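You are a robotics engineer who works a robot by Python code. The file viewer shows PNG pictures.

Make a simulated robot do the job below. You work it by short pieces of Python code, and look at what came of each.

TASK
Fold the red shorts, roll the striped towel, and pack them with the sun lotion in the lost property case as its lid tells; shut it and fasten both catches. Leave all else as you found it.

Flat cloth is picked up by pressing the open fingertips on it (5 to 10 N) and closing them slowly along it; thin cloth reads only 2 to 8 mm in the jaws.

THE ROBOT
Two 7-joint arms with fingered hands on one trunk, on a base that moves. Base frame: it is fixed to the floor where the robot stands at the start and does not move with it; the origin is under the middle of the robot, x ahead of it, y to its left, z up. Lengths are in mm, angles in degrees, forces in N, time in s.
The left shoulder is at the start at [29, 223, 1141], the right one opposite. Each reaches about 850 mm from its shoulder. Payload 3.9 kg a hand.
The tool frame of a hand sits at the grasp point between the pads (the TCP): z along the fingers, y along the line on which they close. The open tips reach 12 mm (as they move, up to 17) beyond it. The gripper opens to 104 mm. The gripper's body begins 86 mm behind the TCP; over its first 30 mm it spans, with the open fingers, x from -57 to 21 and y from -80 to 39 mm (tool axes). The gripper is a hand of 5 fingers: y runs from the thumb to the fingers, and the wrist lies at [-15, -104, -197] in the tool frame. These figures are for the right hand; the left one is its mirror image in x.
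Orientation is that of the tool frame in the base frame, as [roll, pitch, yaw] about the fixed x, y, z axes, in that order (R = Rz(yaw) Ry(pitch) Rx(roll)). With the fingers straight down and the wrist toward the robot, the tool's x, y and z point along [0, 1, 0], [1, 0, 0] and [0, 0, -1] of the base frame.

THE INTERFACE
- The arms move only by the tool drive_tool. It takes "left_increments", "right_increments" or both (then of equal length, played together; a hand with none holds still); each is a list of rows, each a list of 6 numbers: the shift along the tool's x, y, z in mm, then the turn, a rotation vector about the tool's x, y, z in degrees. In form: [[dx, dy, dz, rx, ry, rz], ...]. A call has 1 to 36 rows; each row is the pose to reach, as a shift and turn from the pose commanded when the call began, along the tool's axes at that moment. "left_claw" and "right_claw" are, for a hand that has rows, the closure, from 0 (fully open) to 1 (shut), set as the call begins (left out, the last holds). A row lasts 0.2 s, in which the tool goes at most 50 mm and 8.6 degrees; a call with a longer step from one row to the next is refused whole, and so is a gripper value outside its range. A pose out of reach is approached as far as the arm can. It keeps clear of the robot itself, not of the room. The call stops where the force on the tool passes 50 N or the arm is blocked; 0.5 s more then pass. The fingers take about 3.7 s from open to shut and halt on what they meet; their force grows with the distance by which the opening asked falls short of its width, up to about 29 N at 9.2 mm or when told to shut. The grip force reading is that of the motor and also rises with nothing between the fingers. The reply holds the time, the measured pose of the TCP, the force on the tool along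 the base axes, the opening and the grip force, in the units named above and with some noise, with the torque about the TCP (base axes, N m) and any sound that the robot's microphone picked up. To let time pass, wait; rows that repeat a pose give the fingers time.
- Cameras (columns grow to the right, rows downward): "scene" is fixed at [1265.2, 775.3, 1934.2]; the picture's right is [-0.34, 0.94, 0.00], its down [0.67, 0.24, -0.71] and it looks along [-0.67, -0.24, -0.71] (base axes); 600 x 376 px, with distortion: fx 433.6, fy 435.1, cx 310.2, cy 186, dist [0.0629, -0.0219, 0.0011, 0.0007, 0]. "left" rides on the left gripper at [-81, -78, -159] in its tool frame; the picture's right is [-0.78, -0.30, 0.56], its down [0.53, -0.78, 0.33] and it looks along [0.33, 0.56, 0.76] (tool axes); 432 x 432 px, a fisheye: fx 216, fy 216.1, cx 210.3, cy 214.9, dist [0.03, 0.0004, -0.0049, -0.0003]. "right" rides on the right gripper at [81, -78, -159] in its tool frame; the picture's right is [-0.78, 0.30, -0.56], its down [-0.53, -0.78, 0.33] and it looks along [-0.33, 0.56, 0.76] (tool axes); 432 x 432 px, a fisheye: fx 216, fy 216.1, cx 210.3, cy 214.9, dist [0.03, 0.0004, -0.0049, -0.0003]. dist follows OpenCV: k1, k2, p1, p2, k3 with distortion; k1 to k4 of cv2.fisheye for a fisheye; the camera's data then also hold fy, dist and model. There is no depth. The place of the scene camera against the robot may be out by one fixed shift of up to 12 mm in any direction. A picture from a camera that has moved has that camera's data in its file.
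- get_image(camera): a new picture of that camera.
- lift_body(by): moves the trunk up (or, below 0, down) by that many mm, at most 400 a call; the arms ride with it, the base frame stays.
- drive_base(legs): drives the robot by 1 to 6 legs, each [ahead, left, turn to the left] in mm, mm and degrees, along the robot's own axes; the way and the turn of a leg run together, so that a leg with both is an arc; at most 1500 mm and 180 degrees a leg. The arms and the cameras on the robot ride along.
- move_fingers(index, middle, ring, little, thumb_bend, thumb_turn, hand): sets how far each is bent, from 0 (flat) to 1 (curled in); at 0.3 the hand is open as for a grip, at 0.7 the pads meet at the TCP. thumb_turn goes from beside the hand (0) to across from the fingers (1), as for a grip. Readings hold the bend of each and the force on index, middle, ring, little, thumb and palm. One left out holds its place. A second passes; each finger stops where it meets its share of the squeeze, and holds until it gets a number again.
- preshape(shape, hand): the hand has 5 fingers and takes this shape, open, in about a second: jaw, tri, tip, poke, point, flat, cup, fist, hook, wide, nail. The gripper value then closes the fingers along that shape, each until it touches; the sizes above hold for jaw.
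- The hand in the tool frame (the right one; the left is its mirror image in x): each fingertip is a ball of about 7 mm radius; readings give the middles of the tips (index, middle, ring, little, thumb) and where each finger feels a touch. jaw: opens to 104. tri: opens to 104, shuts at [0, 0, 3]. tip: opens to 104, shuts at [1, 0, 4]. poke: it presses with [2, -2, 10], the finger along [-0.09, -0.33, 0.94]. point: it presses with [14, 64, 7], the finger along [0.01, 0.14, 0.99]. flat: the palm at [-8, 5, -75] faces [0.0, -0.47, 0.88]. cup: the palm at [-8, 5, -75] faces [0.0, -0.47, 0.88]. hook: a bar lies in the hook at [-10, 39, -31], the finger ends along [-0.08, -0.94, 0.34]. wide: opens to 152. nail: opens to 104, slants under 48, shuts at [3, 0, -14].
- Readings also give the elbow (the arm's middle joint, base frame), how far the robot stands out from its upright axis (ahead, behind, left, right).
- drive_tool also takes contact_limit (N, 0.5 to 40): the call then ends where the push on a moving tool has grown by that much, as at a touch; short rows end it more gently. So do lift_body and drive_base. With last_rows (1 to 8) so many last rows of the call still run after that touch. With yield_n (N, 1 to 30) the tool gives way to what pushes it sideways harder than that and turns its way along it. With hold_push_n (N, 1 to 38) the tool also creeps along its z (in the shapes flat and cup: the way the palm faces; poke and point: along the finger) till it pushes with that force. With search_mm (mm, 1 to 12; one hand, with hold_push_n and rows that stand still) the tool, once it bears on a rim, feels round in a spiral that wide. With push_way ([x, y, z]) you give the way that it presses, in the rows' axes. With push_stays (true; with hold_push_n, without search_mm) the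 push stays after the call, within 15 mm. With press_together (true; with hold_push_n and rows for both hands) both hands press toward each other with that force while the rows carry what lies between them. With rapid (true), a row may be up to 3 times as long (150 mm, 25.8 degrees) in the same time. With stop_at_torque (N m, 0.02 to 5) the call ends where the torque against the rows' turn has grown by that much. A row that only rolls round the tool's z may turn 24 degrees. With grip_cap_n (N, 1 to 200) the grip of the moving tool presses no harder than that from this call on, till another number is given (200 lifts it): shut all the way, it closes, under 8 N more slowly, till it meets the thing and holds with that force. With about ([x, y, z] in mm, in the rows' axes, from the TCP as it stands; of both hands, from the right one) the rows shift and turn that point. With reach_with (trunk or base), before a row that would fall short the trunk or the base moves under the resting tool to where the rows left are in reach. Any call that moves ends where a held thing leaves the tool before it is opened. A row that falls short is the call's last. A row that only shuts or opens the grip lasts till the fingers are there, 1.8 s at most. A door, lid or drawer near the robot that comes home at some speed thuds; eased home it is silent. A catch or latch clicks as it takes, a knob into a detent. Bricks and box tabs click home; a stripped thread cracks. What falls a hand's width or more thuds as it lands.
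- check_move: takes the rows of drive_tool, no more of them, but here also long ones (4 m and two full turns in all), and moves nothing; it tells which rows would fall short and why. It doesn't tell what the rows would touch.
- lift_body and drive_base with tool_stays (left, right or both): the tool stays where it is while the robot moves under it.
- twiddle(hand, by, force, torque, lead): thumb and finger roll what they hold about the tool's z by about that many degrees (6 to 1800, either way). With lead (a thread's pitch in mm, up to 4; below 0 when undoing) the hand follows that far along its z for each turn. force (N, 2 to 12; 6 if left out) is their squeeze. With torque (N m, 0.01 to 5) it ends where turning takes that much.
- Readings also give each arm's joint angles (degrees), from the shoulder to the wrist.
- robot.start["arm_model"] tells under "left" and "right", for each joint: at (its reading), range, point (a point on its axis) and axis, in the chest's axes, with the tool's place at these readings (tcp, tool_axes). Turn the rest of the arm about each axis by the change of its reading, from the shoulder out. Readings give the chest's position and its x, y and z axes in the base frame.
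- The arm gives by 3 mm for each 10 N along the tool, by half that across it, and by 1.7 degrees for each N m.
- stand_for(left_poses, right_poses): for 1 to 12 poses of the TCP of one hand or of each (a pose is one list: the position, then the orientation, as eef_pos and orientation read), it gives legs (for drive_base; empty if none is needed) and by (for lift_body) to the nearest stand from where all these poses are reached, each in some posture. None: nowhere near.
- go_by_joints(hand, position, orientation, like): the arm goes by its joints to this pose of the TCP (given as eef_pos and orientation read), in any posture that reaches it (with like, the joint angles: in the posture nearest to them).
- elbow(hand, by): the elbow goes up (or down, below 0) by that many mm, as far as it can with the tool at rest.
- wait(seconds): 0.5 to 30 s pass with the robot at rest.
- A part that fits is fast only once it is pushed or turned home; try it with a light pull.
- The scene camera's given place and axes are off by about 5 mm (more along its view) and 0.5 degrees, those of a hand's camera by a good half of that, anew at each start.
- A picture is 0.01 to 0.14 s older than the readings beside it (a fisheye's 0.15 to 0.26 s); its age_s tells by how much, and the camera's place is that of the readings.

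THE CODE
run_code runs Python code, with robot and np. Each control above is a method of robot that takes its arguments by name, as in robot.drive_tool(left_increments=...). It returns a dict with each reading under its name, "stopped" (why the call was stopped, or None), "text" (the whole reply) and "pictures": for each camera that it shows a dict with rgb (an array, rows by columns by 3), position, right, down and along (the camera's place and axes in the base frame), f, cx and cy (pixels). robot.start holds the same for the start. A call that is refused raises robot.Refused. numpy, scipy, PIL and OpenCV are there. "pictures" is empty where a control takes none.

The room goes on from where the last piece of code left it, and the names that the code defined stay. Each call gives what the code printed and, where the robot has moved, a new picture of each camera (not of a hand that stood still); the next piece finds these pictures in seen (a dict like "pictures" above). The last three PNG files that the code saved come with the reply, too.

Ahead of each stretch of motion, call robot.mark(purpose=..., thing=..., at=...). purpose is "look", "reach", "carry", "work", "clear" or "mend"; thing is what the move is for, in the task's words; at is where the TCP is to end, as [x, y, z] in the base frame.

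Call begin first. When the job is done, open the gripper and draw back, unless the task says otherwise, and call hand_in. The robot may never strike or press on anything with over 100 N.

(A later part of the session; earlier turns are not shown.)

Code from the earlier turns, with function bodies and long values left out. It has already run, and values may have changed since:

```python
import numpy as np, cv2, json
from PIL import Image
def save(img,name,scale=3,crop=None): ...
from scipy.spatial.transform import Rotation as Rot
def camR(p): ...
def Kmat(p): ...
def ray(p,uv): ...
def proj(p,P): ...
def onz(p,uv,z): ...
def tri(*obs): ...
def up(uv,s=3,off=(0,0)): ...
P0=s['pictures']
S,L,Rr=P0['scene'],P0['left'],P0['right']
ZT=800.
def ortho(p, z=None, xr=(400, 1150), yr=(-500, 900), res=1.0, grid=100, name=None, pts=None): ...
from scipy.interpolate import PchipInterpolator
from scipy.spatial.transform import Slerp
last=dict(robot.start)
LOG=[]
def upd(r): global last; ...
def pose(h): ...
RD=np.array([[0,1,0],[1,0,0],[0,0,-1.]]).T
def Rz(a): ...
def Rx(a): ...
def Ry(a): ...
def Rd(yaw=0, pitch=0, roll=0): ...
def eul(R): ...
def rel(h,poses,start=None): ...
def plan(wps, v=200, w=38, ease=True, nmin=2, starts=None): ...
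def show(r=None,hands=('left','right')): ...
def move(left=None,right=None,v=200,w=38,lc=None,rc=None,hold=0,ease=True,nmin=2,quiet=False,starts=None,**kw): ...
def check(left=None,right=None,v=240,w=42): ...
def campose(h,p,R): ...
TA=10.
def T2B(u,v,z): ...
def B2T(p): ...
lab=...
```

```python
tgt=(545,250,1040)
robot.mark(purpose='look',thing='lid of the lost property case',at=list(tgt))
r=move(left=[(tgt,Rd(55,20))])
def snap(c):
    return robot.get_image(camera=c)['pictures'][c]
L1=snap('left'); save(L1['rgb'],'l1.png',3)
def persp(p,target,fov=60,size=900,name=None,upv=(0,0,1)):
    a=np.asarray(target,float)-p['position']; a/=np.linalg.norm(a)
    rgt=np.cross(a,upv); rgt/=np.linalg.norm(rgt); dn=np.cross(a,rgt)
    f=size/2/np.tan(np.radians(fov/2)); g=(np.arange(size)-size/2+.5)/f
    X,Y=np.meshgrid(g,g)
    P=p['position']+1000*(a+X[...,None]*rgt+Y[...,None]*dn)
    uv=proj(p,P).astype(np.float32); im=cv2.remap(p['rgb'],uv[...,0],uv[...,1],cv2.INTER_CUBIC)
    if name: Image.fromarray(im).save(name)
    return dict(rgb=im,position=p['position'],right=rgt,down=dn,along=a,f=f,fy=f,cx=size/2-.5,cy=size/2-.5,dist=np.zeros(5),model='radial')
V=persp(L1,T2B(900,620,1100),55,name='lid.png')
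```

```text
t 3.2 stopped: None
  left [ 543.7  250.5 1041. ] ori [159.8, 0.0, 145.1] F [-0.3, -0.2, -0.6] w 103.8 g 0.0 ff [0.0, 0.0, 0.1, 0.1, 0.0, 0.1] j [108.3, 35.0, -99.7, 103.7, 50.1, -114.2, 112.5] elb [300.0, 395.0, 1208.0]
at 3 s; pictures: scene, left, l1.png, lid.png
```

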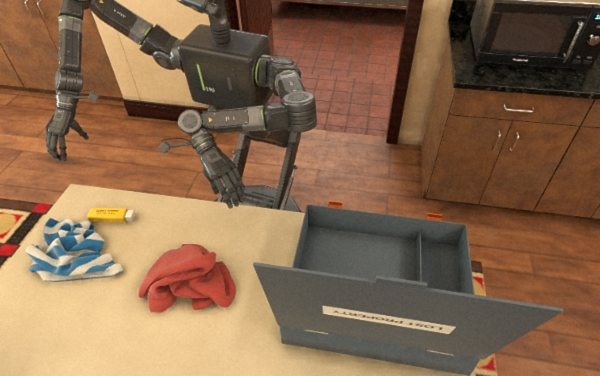

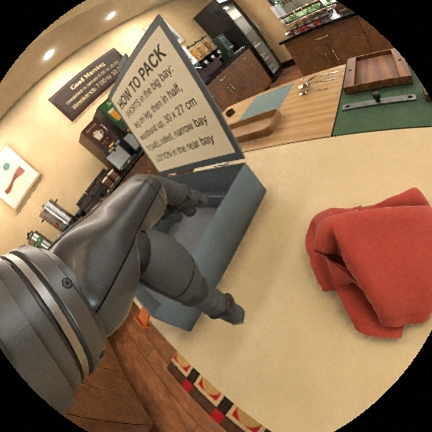

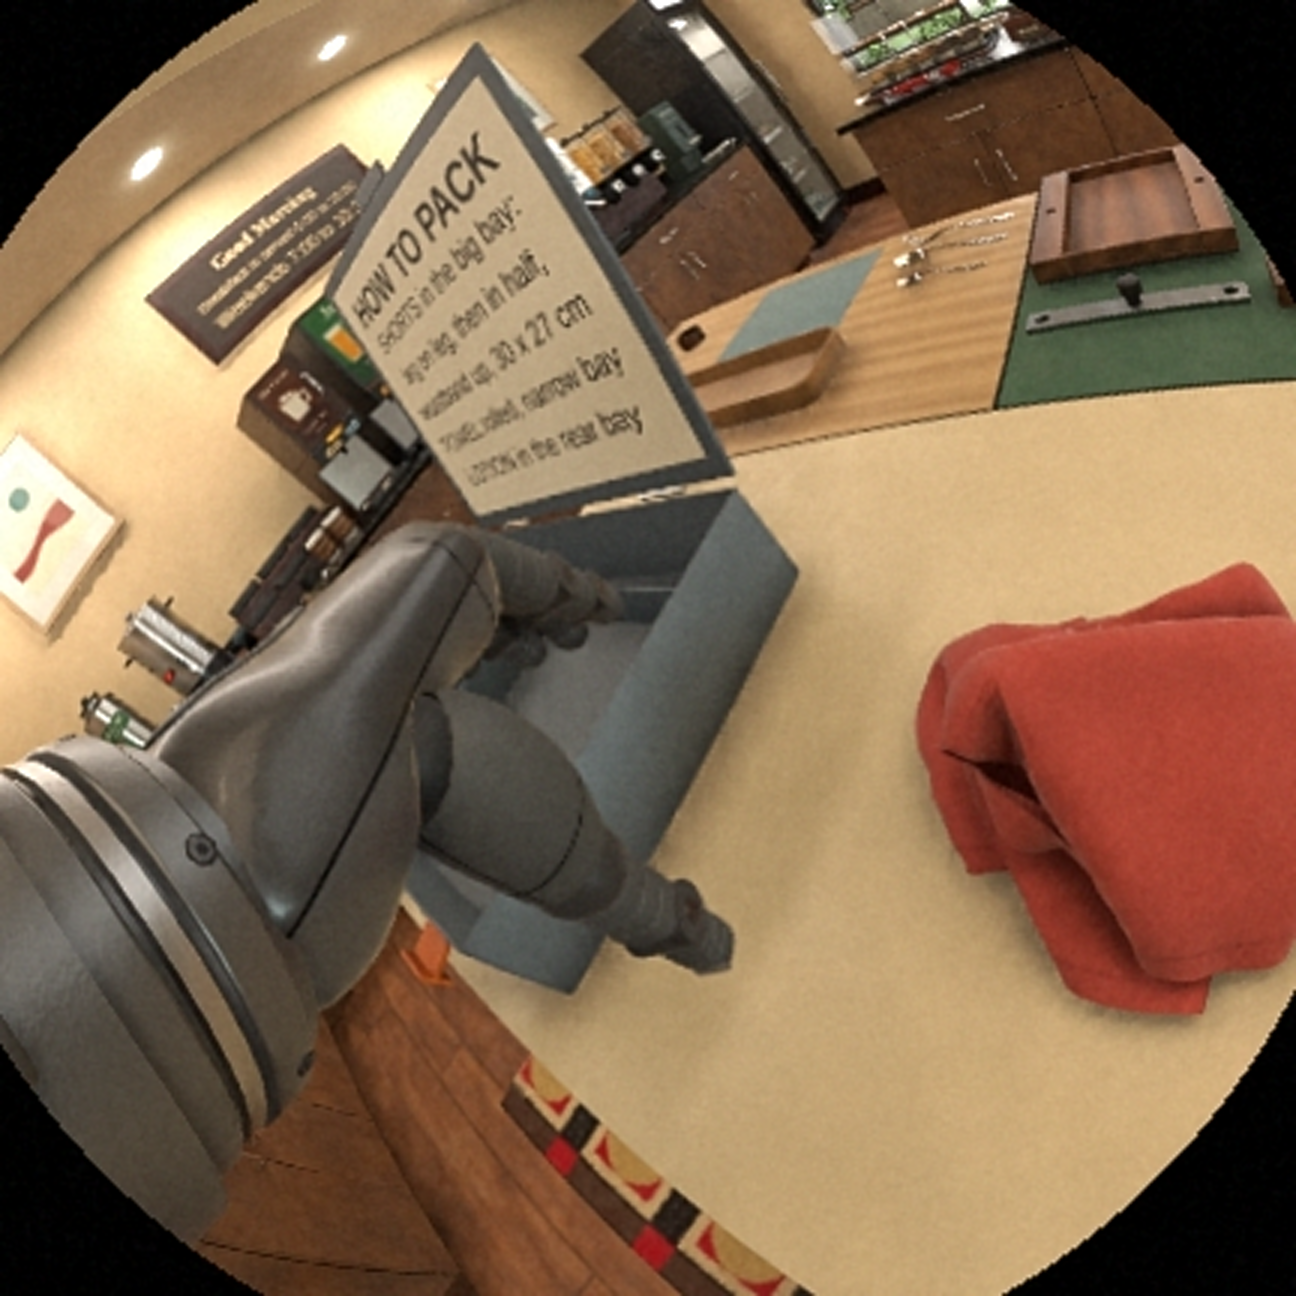

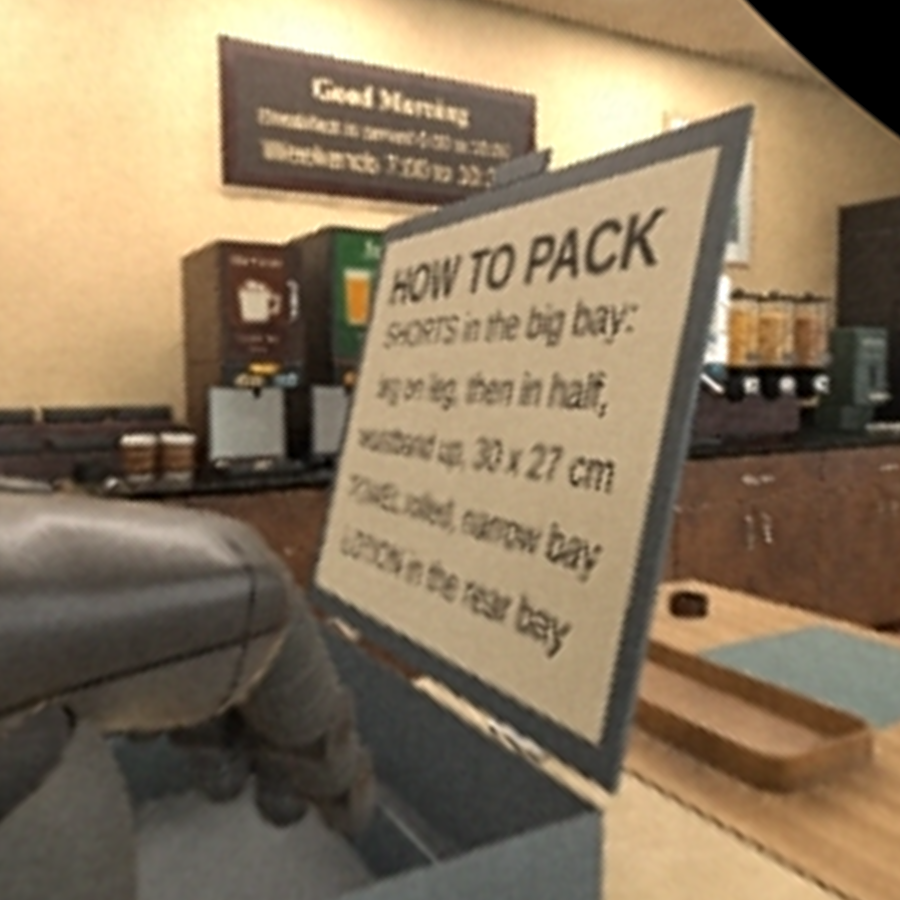

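```python
def snapn(c,n=6):
    ps=[snap(c) for i in range(n)]
    p=dict(ps[-1]); p['rgb']=np.mean([q['rgb'].astype(float) for q in ps],0).round().astype(np.uint8); return p
def enh(im,g=1.0,clip=2.5):
    lab=cv2.cvtColor(im,cv2.COLOR_RGB2LAB); lab[...,0]=cv2.createCLAHE(clip,(4,4)).apply(lab[...,0]); return cv2.cvtColor(lab,cv2.COLOR_LAB2RGB)
S1=snapn('scene',10); L1=snapn('left'); R1=snapn('right')
save(S1['rgb'],'a.png',10,crop=(130,235,245,320))
save(enh(L1['rgb']),'b.png',6,crop=(290,170,432,350))
# rectified label
def rect(p,o,a,b,name):
    n1=int(np.linalg.norm(a)*2);n2=int(np.linalg.norm(b)*2)
    A,B=np.meshgrid(np.linspace(0,1,n1),np.linspace(0,1,n2))
    uv=proj(p,o+A[...,None]*a+B[...,None]*b).astype(np.float32)
    Image.fromarray(cv2.remap(p['rgb'],uv[...,0],uv[...,1],cv2.INTER_CUBIC)).save(name)
tr,e=tri((S1,up((763,792))),(L1,up((476,44)))); print(tr,e,B2T(tr))
tl,e=tri((S1,up((1688,930))),(L1,up((327,290)))); print(tl,e,B2T(tl))
br,e=tri((S1,up((836,978))),(L1,up((735,474)))); print(br,e,B2T(br))
rect(L1,tl,tr-tl,br-tr,'lab.png')
```

```text
[ 894.3  544.  1323.3] [2.2, 2.2] [ 975.17818217  380.44185235 1323.3       ]
[ 804.5 1024.2 1317.1] [1.9, 1.9] [ 970.12830086  868.9401417  1317.1       ]
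[795.8 524.5 914.8] [1.8, 1.8] [874.78847903 378.34244667 914.8       ]
at 3 s; pictures: a.png, b.png, lab.png
```

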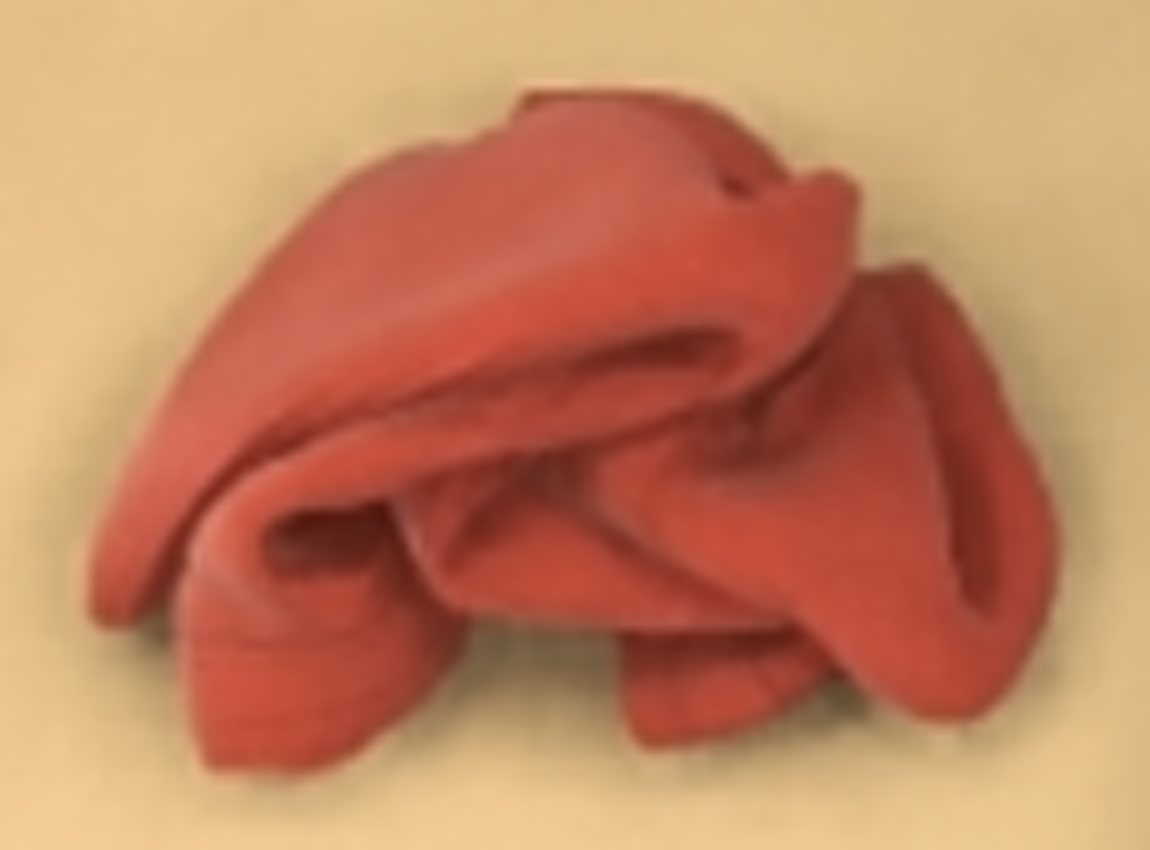

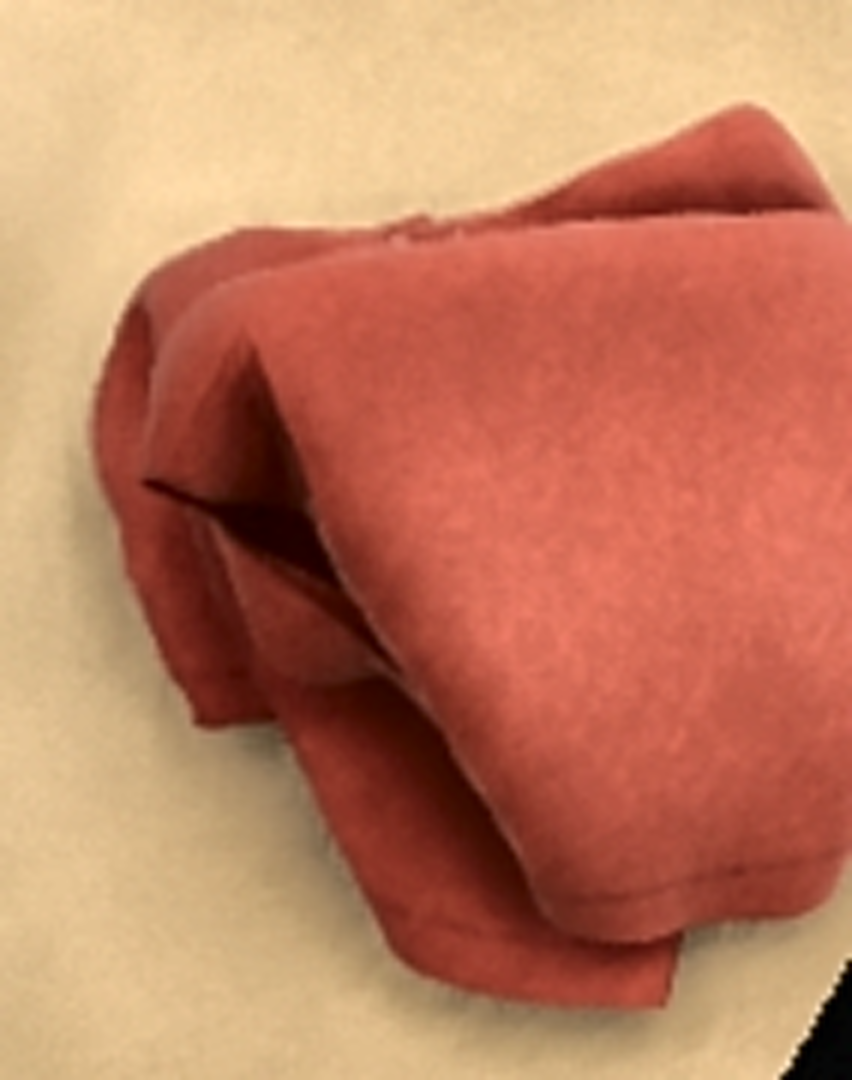

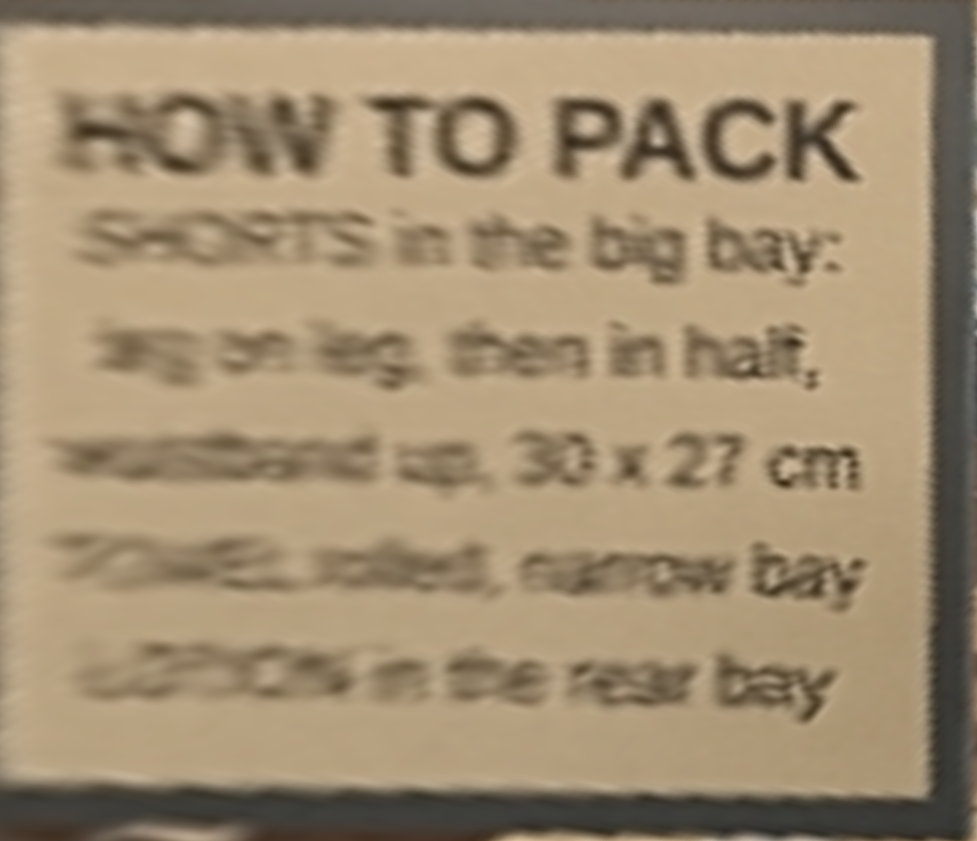

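```python
save(enh(L['rgb']),'a.png',8,crop=(130,135,240,260))
save(enh(S1['rgb'],clip=4),'b.png',12,crop=(130,235,245,320))
a=ortho(S1,z=805,xr=(530,930),yr=(0,400),res=.6,grid=50)
b=ortho(L1,z=805,xr=(530,930),yr=(0,400),res=.6,grid=50)
c=ortho(L,z=805,xr=(530,930),yr=(0,400),res=.6,grid=50)
Image.fromarray(np.hstack([a,b,c])).save('c.png')
```

```text
at 3 s; pictures: a.png, b.png
```

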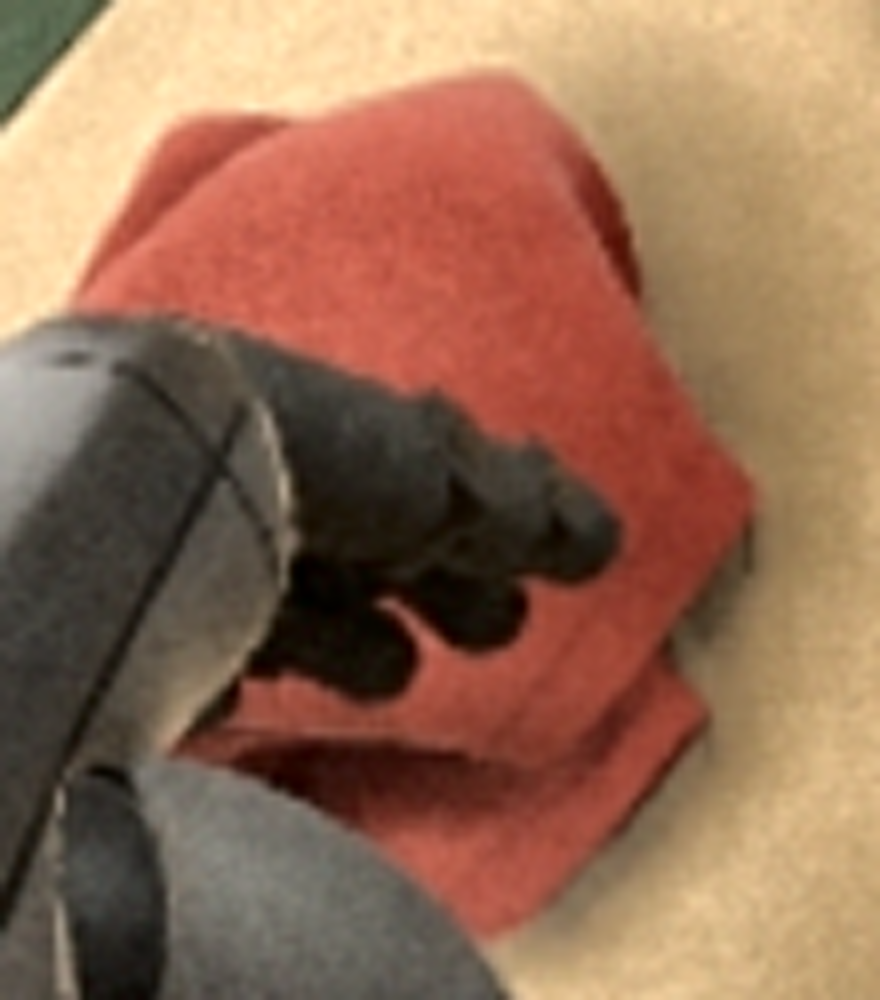

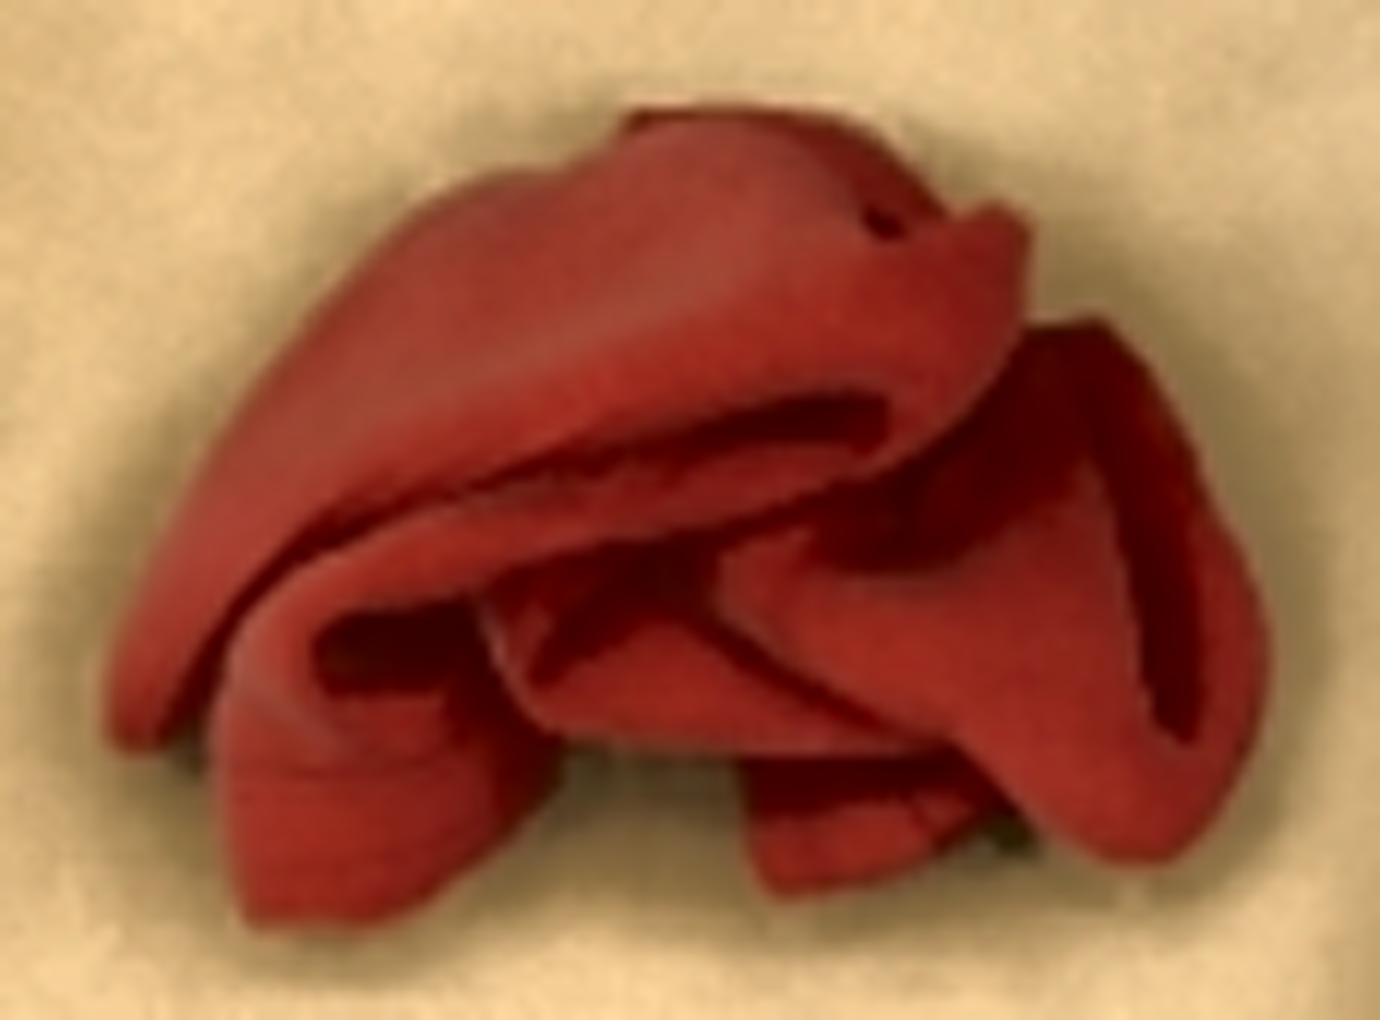

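View /workdir/runs/start0/c.png

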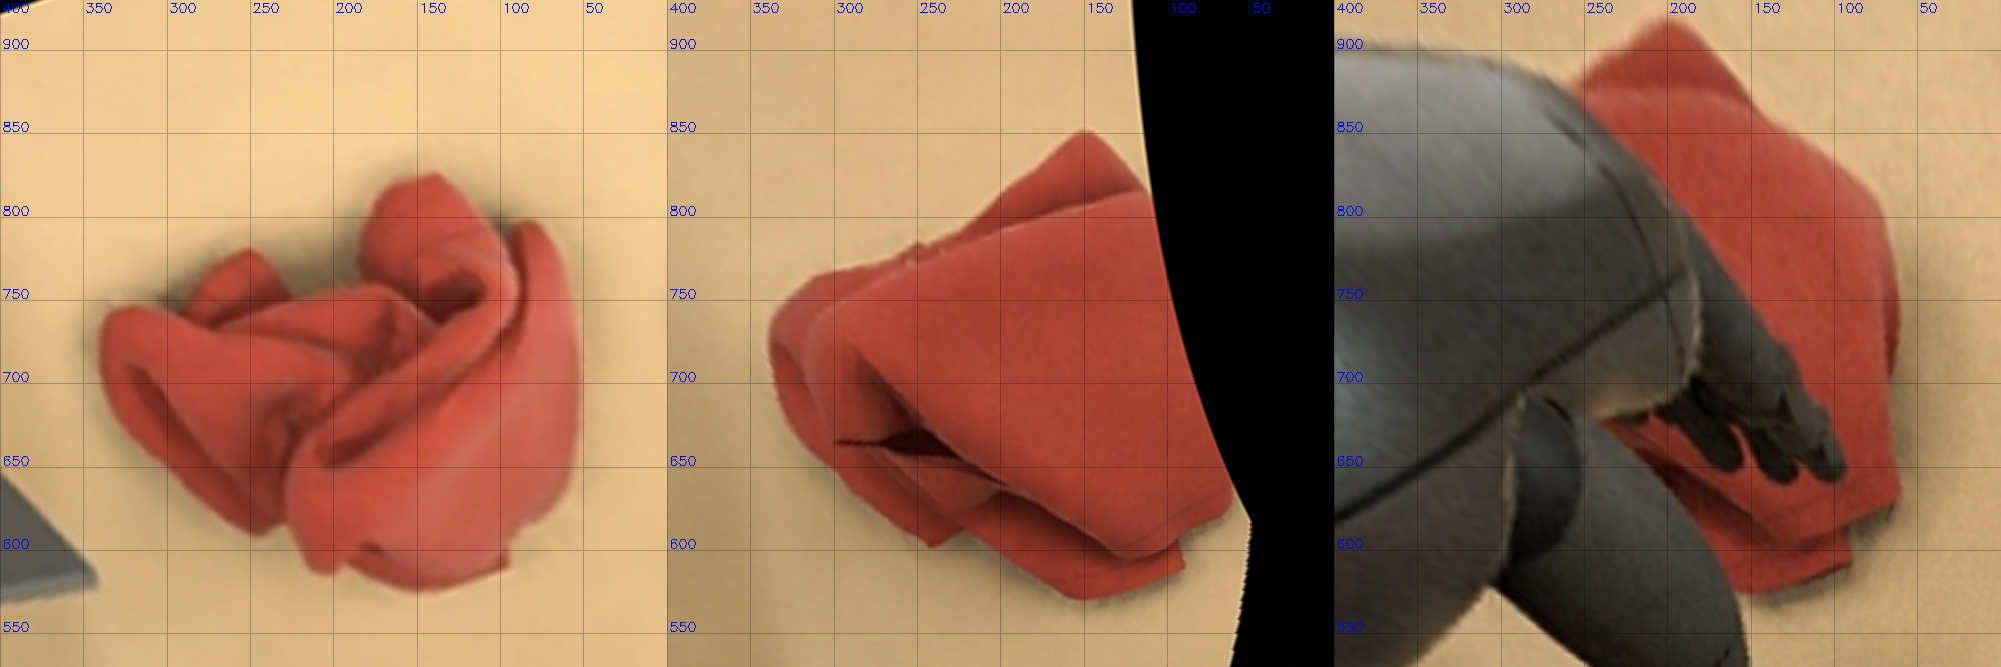

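```python
robot.mark(purpose='reach',thing='red shorts',at=[662,370,1040])
r=upd(robot.drive_base(legs=[[170,10,10]])); print(r['text'])
```

```text
time_s: 5.3
left_eef_pos: [661.4, 364.3, 1039.9]
left_orientation: [159.9, 0.0, 154.9]
left_contact_force: [0.0, 0.1, -0.3]
left_moment: [0.0, -0.02, -0.02]
left_gripper_width: 103.8
left_grasp_force: 0.1
left_shape: jaw
left_bend: [0.3, 0.3, 0.3, 0.3, 0.3, 0.97]
left_finger forces: [0.1, 0.0, 0.0, 0.1, 0.1, 0.0]
left_fingertips: [[-6.0, 57.6, 3.0], [11.6, 59.3, 3.9], [28.0, 59.9, -0.1], [43.0, 57.2, -18.4], [-0.7, -58.9, 2.5]]
left_joint angles: [108.3, 35.0, -99.7, 103.6, 50.1, -114.2, 112.5]
left_elbow: [396.0, 464.0, 1208.0]
right_eef_pos: [660.6, -292.2, 954.5]
right_orientation: [-179.9, -0.1, 99.9]
right_contact_force: [0.1, 0.0, 0.5]
right_moment: [-0.01, 0.05, 0.0]
right_gripper_width: 103.8
right_grasp_force: 0.1
right_shape: jaw
right_bend: [0.3, 0.3, 0.3, 0.3, 0.3, 0.97]
right_finger forces: [0.0, 0.1, 0.0, 0.1, 0.1, 0.0]
right_fingertips: [[6.1, 58.3, 3.2], [-11.5, 58.9, 3.8], [-28.3, 58.7, -0.5], [-43.1, 56.8, -19.4], [0.4, -58.6, 2.5]]
right_joint angles: [-10.8, 133.7, -13.2, 119.7, 78.4, -15.3, 56.2]
right_elbow: [348.0, -415.0, 1352.0]
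trunk travel left (down, up): [-258.0, 133.0]
robot x, y, heading: [164.5, 24.4, 9.9]
stands out: [590.0, 390.0, 460.0, 540.0]
chest position: [158.4, 21.8, 1143.0]
chest axes: [[0.9832, 0.1699, -0.0674], [-0.1702, 0.9854, 0.0008], [0.0665, 0.0107, 0.9977]]
at 5 s; pictures: scene, right, left
```

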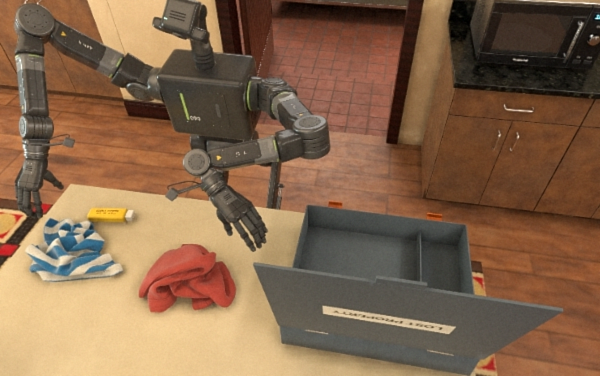

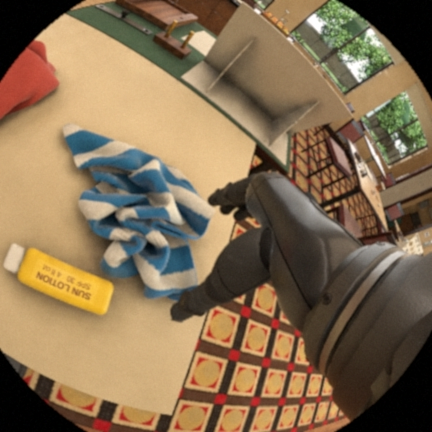

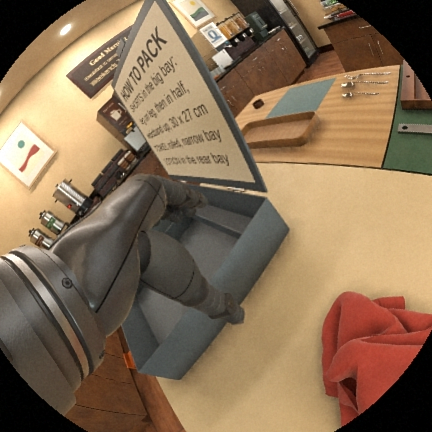

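```python
L2=snapn('left'); R2=snapn('right')
def RT(yaw=0,pitch=0,roll=0): return Rd(yaw+TA,pitch,roll)
def T(u,v,z): return T2B(u,v,z)
def TP(h): 
    p,R=pose(h); return B2T(p).round(1)
def orthoT(p,z=None,ur=(380,1080),vr=(-540,400),res=1.0,grid=100,name=None,pts=None):
    q=dict(p); M=Rz(-TA)
    for k in ('position','right','down','along'): q[k]=M@np.asarray(p[k])
    return ortho(q,z,ur,vr,res,grid,name,pts)
def mk(purpose,thing,p): robot.mark(purpose=purpose,thing=thing,at=[round(float(a)) for a in p])
lw=[(T(860,200,965),RT(0))]; rw=[(T(860,-90,965),RT(0))]
check(left=lw,right=rw)
mk('reach','red shorts',lw[-1][0])
r=move(left=lw,right=rw,lc=0.35,rc=0.35)
L3=snapn('left'); R3=snapn('right')
a=orthoT(L3,z=805,ur=(560,920),vr=(-120,260),res=.4,grid=50)
b=orthoT(R3,z=805,ur=(560,920),vr=(-120,260),res=.4,grid=50)
Image.fromarray(np.hstack([a,b])).save('c.png')
save(L3['rgb'],'a.png',3)
```

```text
right hand would fall short: row 7, 8, 9 (row 7: joint 1, 2 at its end (1 is at the shoulder); short by 23.0 mm and 0.0 degrees; another posture of the arm reaches the last pose; with reach_with the robot looks for a place from which the rows are in reach)
left fingertips at the last pose, as now bent (base frame): [[869.0, 351.0, 963.0], [867.0, 368.0, 962.0], [865.0, 385.0, 966.0], [860.0, 399.0, 985.0], [753.0, 336.0, 964.0]]
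right fingertips at the last pose, as now bent (base frame): [[917.0, 77.0, 964.0], [921.0, 60.0, 963.0], [924.0, 44.0, 967.0], [924.0, 28.0, 986.0], [803.0, 51.0, 965.0]]
t 8.7 stopped: None
  left [783.3 349.7 979.3] ori [176.3, -1.6, 110.1] F [-0.5, -0.1, 0.0] w 69.0 g 0.0 ff [0.0, 0.0, 0.1, 0.0, 0.0, 0.0] j [102.2, 34.8, -98.5, 77.8, 61.9, -66.0, 60.6] elb [402.0, 464.0, 1180.0]
  right [805.6 -36.8 963.8] ori [179.9, -0.1, 100.0] F [-0.2, -0.1, 0.3] w 69.0 g 0.2 ff [0.0, 0.0, 0.0, 0.1, 0.0, 0.0] j [-66.3, 146.6, 63.2, 87.0, 74.5, -53.7, 62.0] elb [526.0, -308.0, 1230.0]
at 9 s; pictures: scene, right, left, c.png, a.png
```

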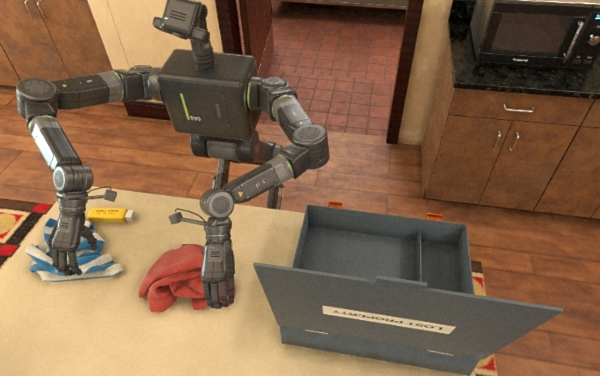

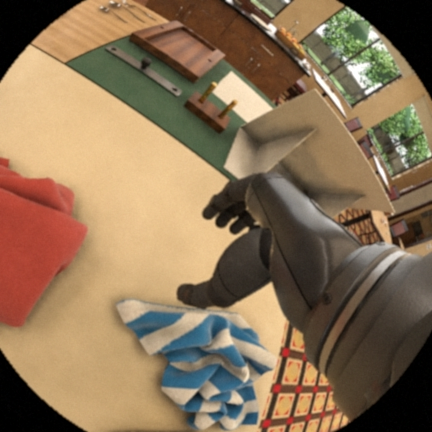

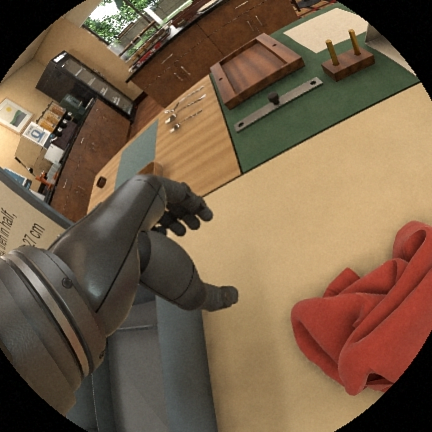

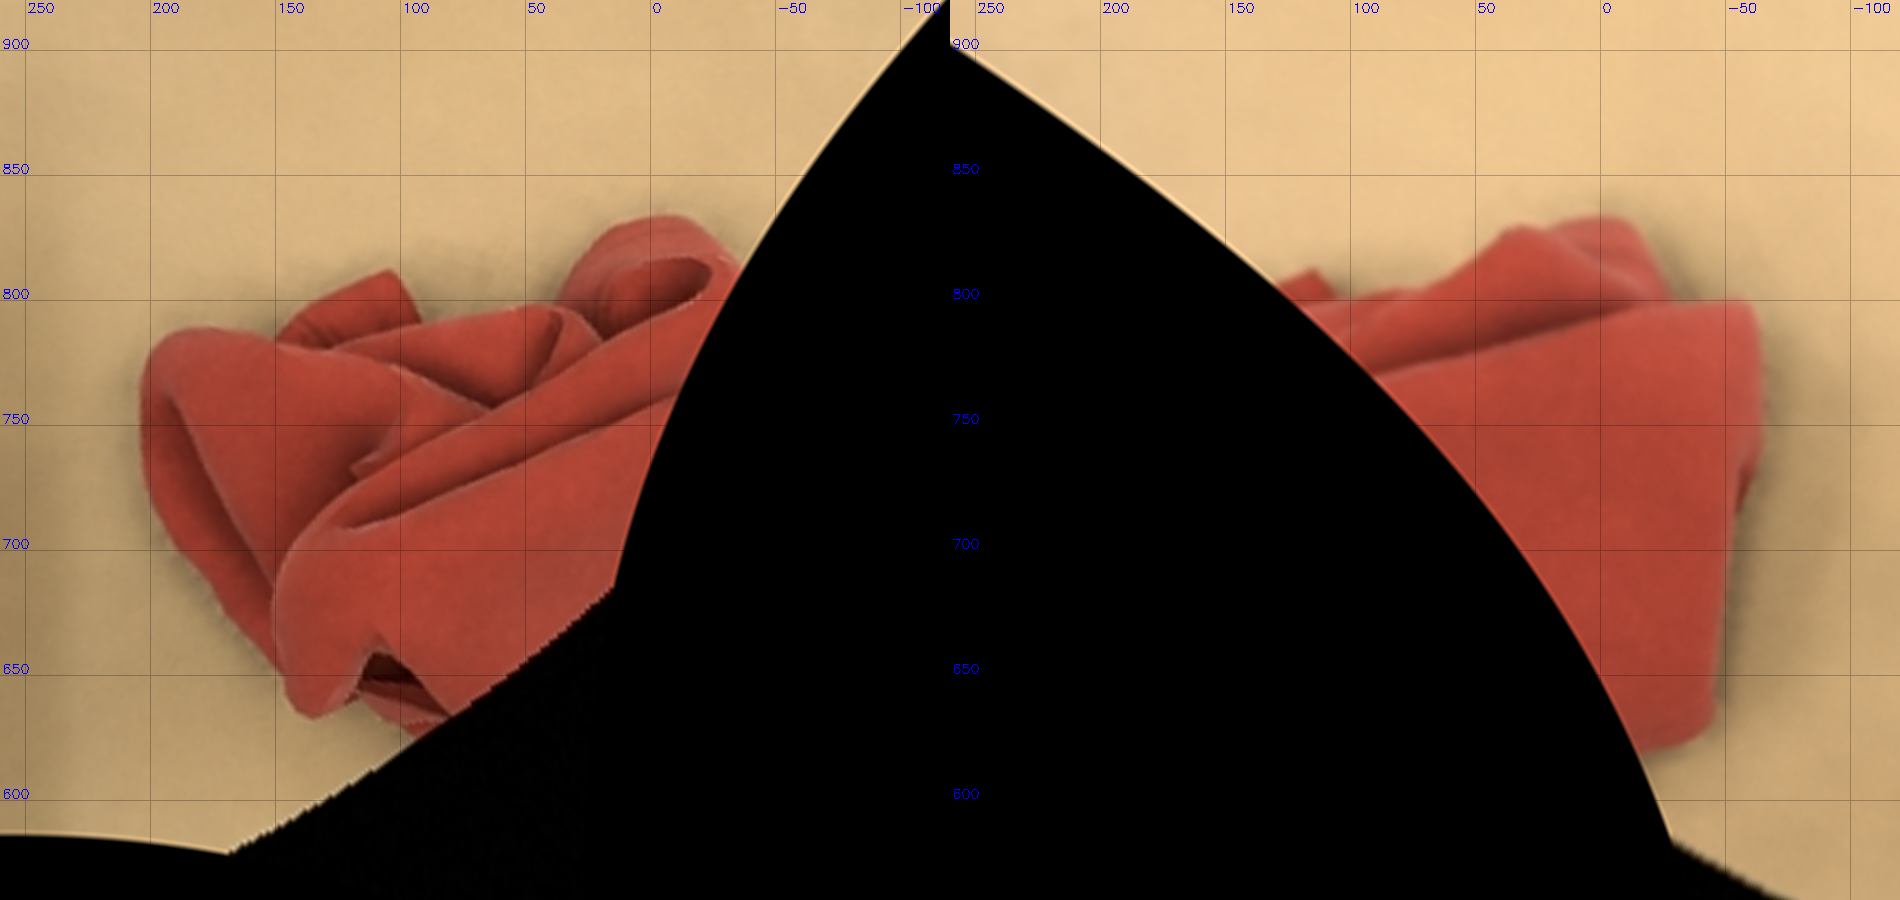

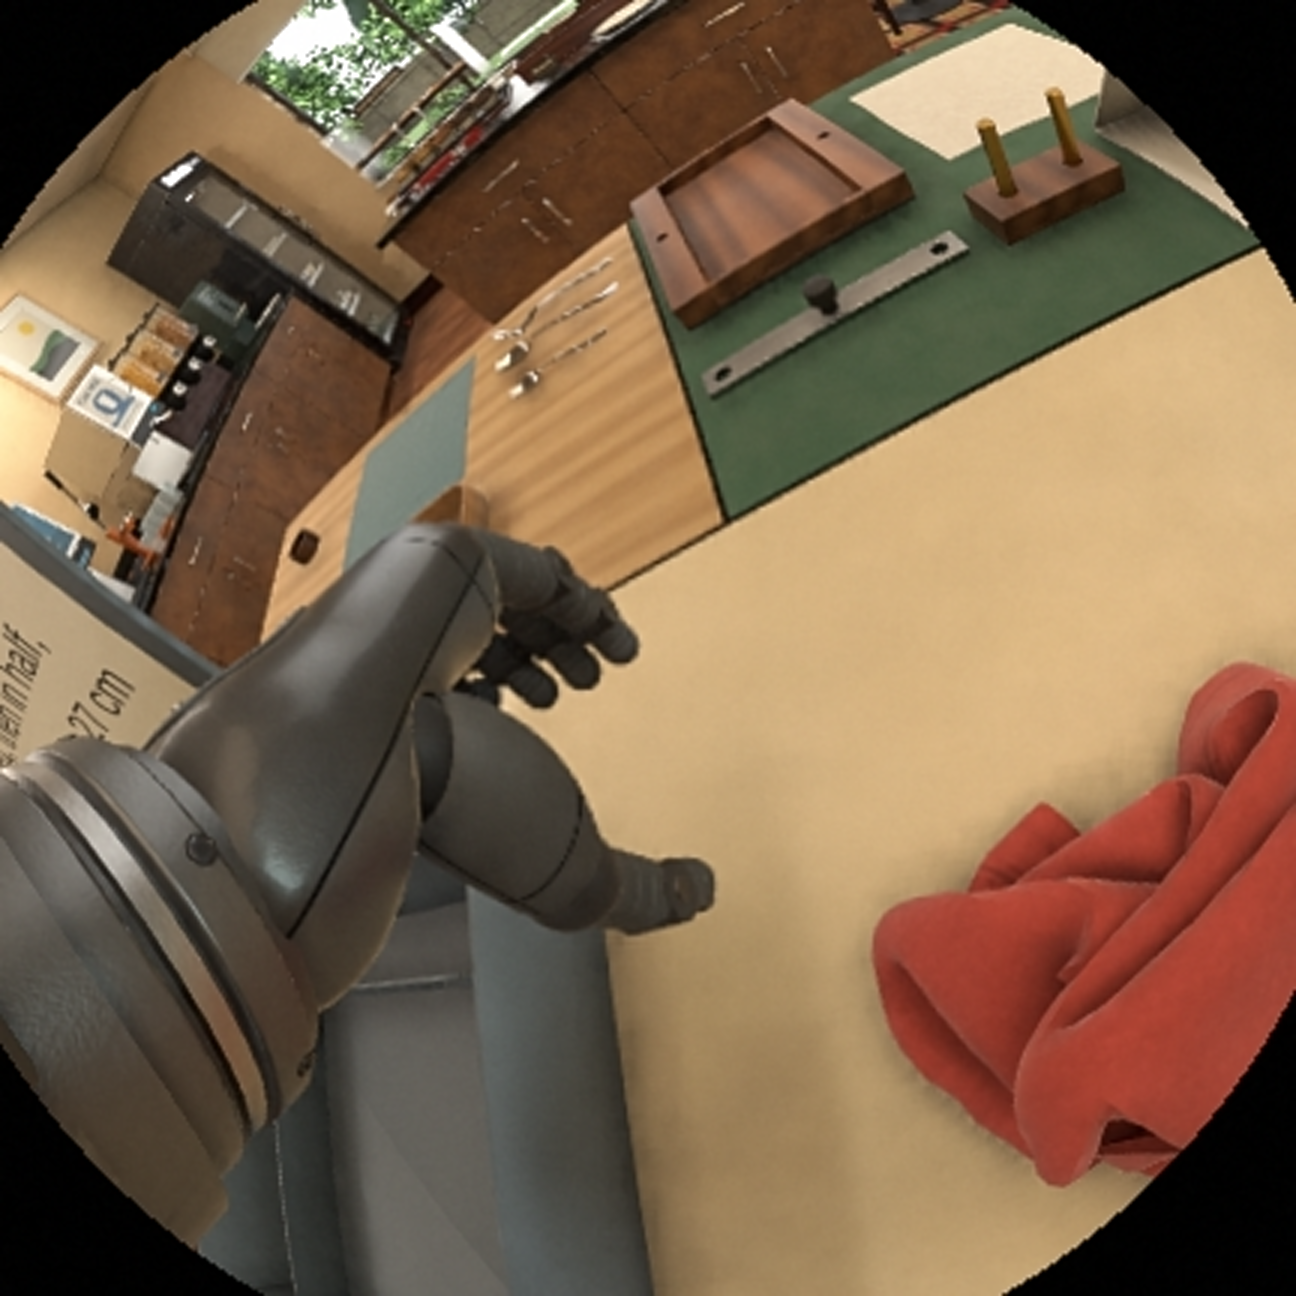

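```python
save(enh(L3['rgb'],clip=3),'a.png',8,crop=(285,210,432,400))
save(enh(L2['rgb'],clip=3),'b.png',8,crop=(310,280,432,432))
AM=robot.start['arm_model']
def chest():
    return np.array(last['chest position'],float),np.array(last['chest axes'],float).T
def fk(h,q,ch=None,allp=False):
    m=AM[h]; Rw=np.eye(3); tw=np.zeros(3); pts=[]
    for i in range(7):
        a=np.array(m['axis'][i]); a=a/np.linalg.norm(a); p=np.array(m['point'][i])
        pts.append(Rw@p+tw)
        Ri=Rot.from_rotvec(a*np.radians(q[i]-m['at'][i])).as_matrix()
        tw=Rw@(p-Ri@p)+tw; Rw=Rw@Ri
    cp,cR=ch or chest()
    P=cp+cR@(Rw@np.array(m['tcp'])+tw); R=cR@Rw@np.array(m['tool_axes']).T
    if allp: return P,R,[cp+cR@p for p in pts]
    return P,R
for h in ('left','right'):
    P,R=fk(h,last[h+'_joint angles']); print(P.round(1),pose(h)[0],np.round(eul(R),1))
from scipy.optimize import least_squares
def ik(h,p,R,q0,wq=0.02,ch=None,qref=None):
    lo,hi=np.array(AM[h]['range']).T; q0=np.clip(np.array(q0,float),lo+1.1,hi-1.1); qref=q0 if qref is None else np.array(qref,float)
    def f(q):
        P,Rq=fk(h,q,ch)
        return np.concatenate([P-p,3*np.degrees(Rot.from_matrix(Rq@R.T).as_rotvec()),wq*(q-qref)])
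    so=least_squares(f,q0,bounds=(lo+1,hi-1)); e=so.fun
    return so.x.round(1),round(float(np.linalg.norm(e[:3])),1),round(float(np.linalg.norm(e[3:6])/3),1)
for u,v,z in [(835,-20,960),(835,-20,820),(600,-200,820),(900,-300,820),(500,0,820)]:
    print(u,v,z,ik('right',T(u,v,z),RT(0),[70,27,-60,90,45,-60,60]))
```

```text
[782.1 351.1 980. ] [783.3 349.7 979.3] [176.3  -1.5 110.2]
[804.4 -35.2 965.5] [805.6 -36.8 963.8] [179.8  -0.  100.1]
835 -20 960 (array([ 84.9,   6.7, -68.8,  59.9,  44. , -77.9,  49.2]), 0.0, 0.0)
835 -20 820 (array([ 72.9,   5.2, -73. ,  54.1,  36.1, -64.5,  52.5]), 0.0, 0.0)
600 -200 820 (array([ 54.3,  55. , -70.2, 126. ,  30.1, -77.4,  69.9]), 0.0, 0.0)
900 -300 820 (array([ 74.1,  21.4, -59.3,  32.2,  55.9, -49.5,   8.6]), 0.0, 0.0)
500 0 820 (array([  55.2,   16.9,  -84.5,  127.6,   17.1, -111. ,   90.8]), 0.0, 0.0)
at 9 s; pictures: a.png, b.png
```

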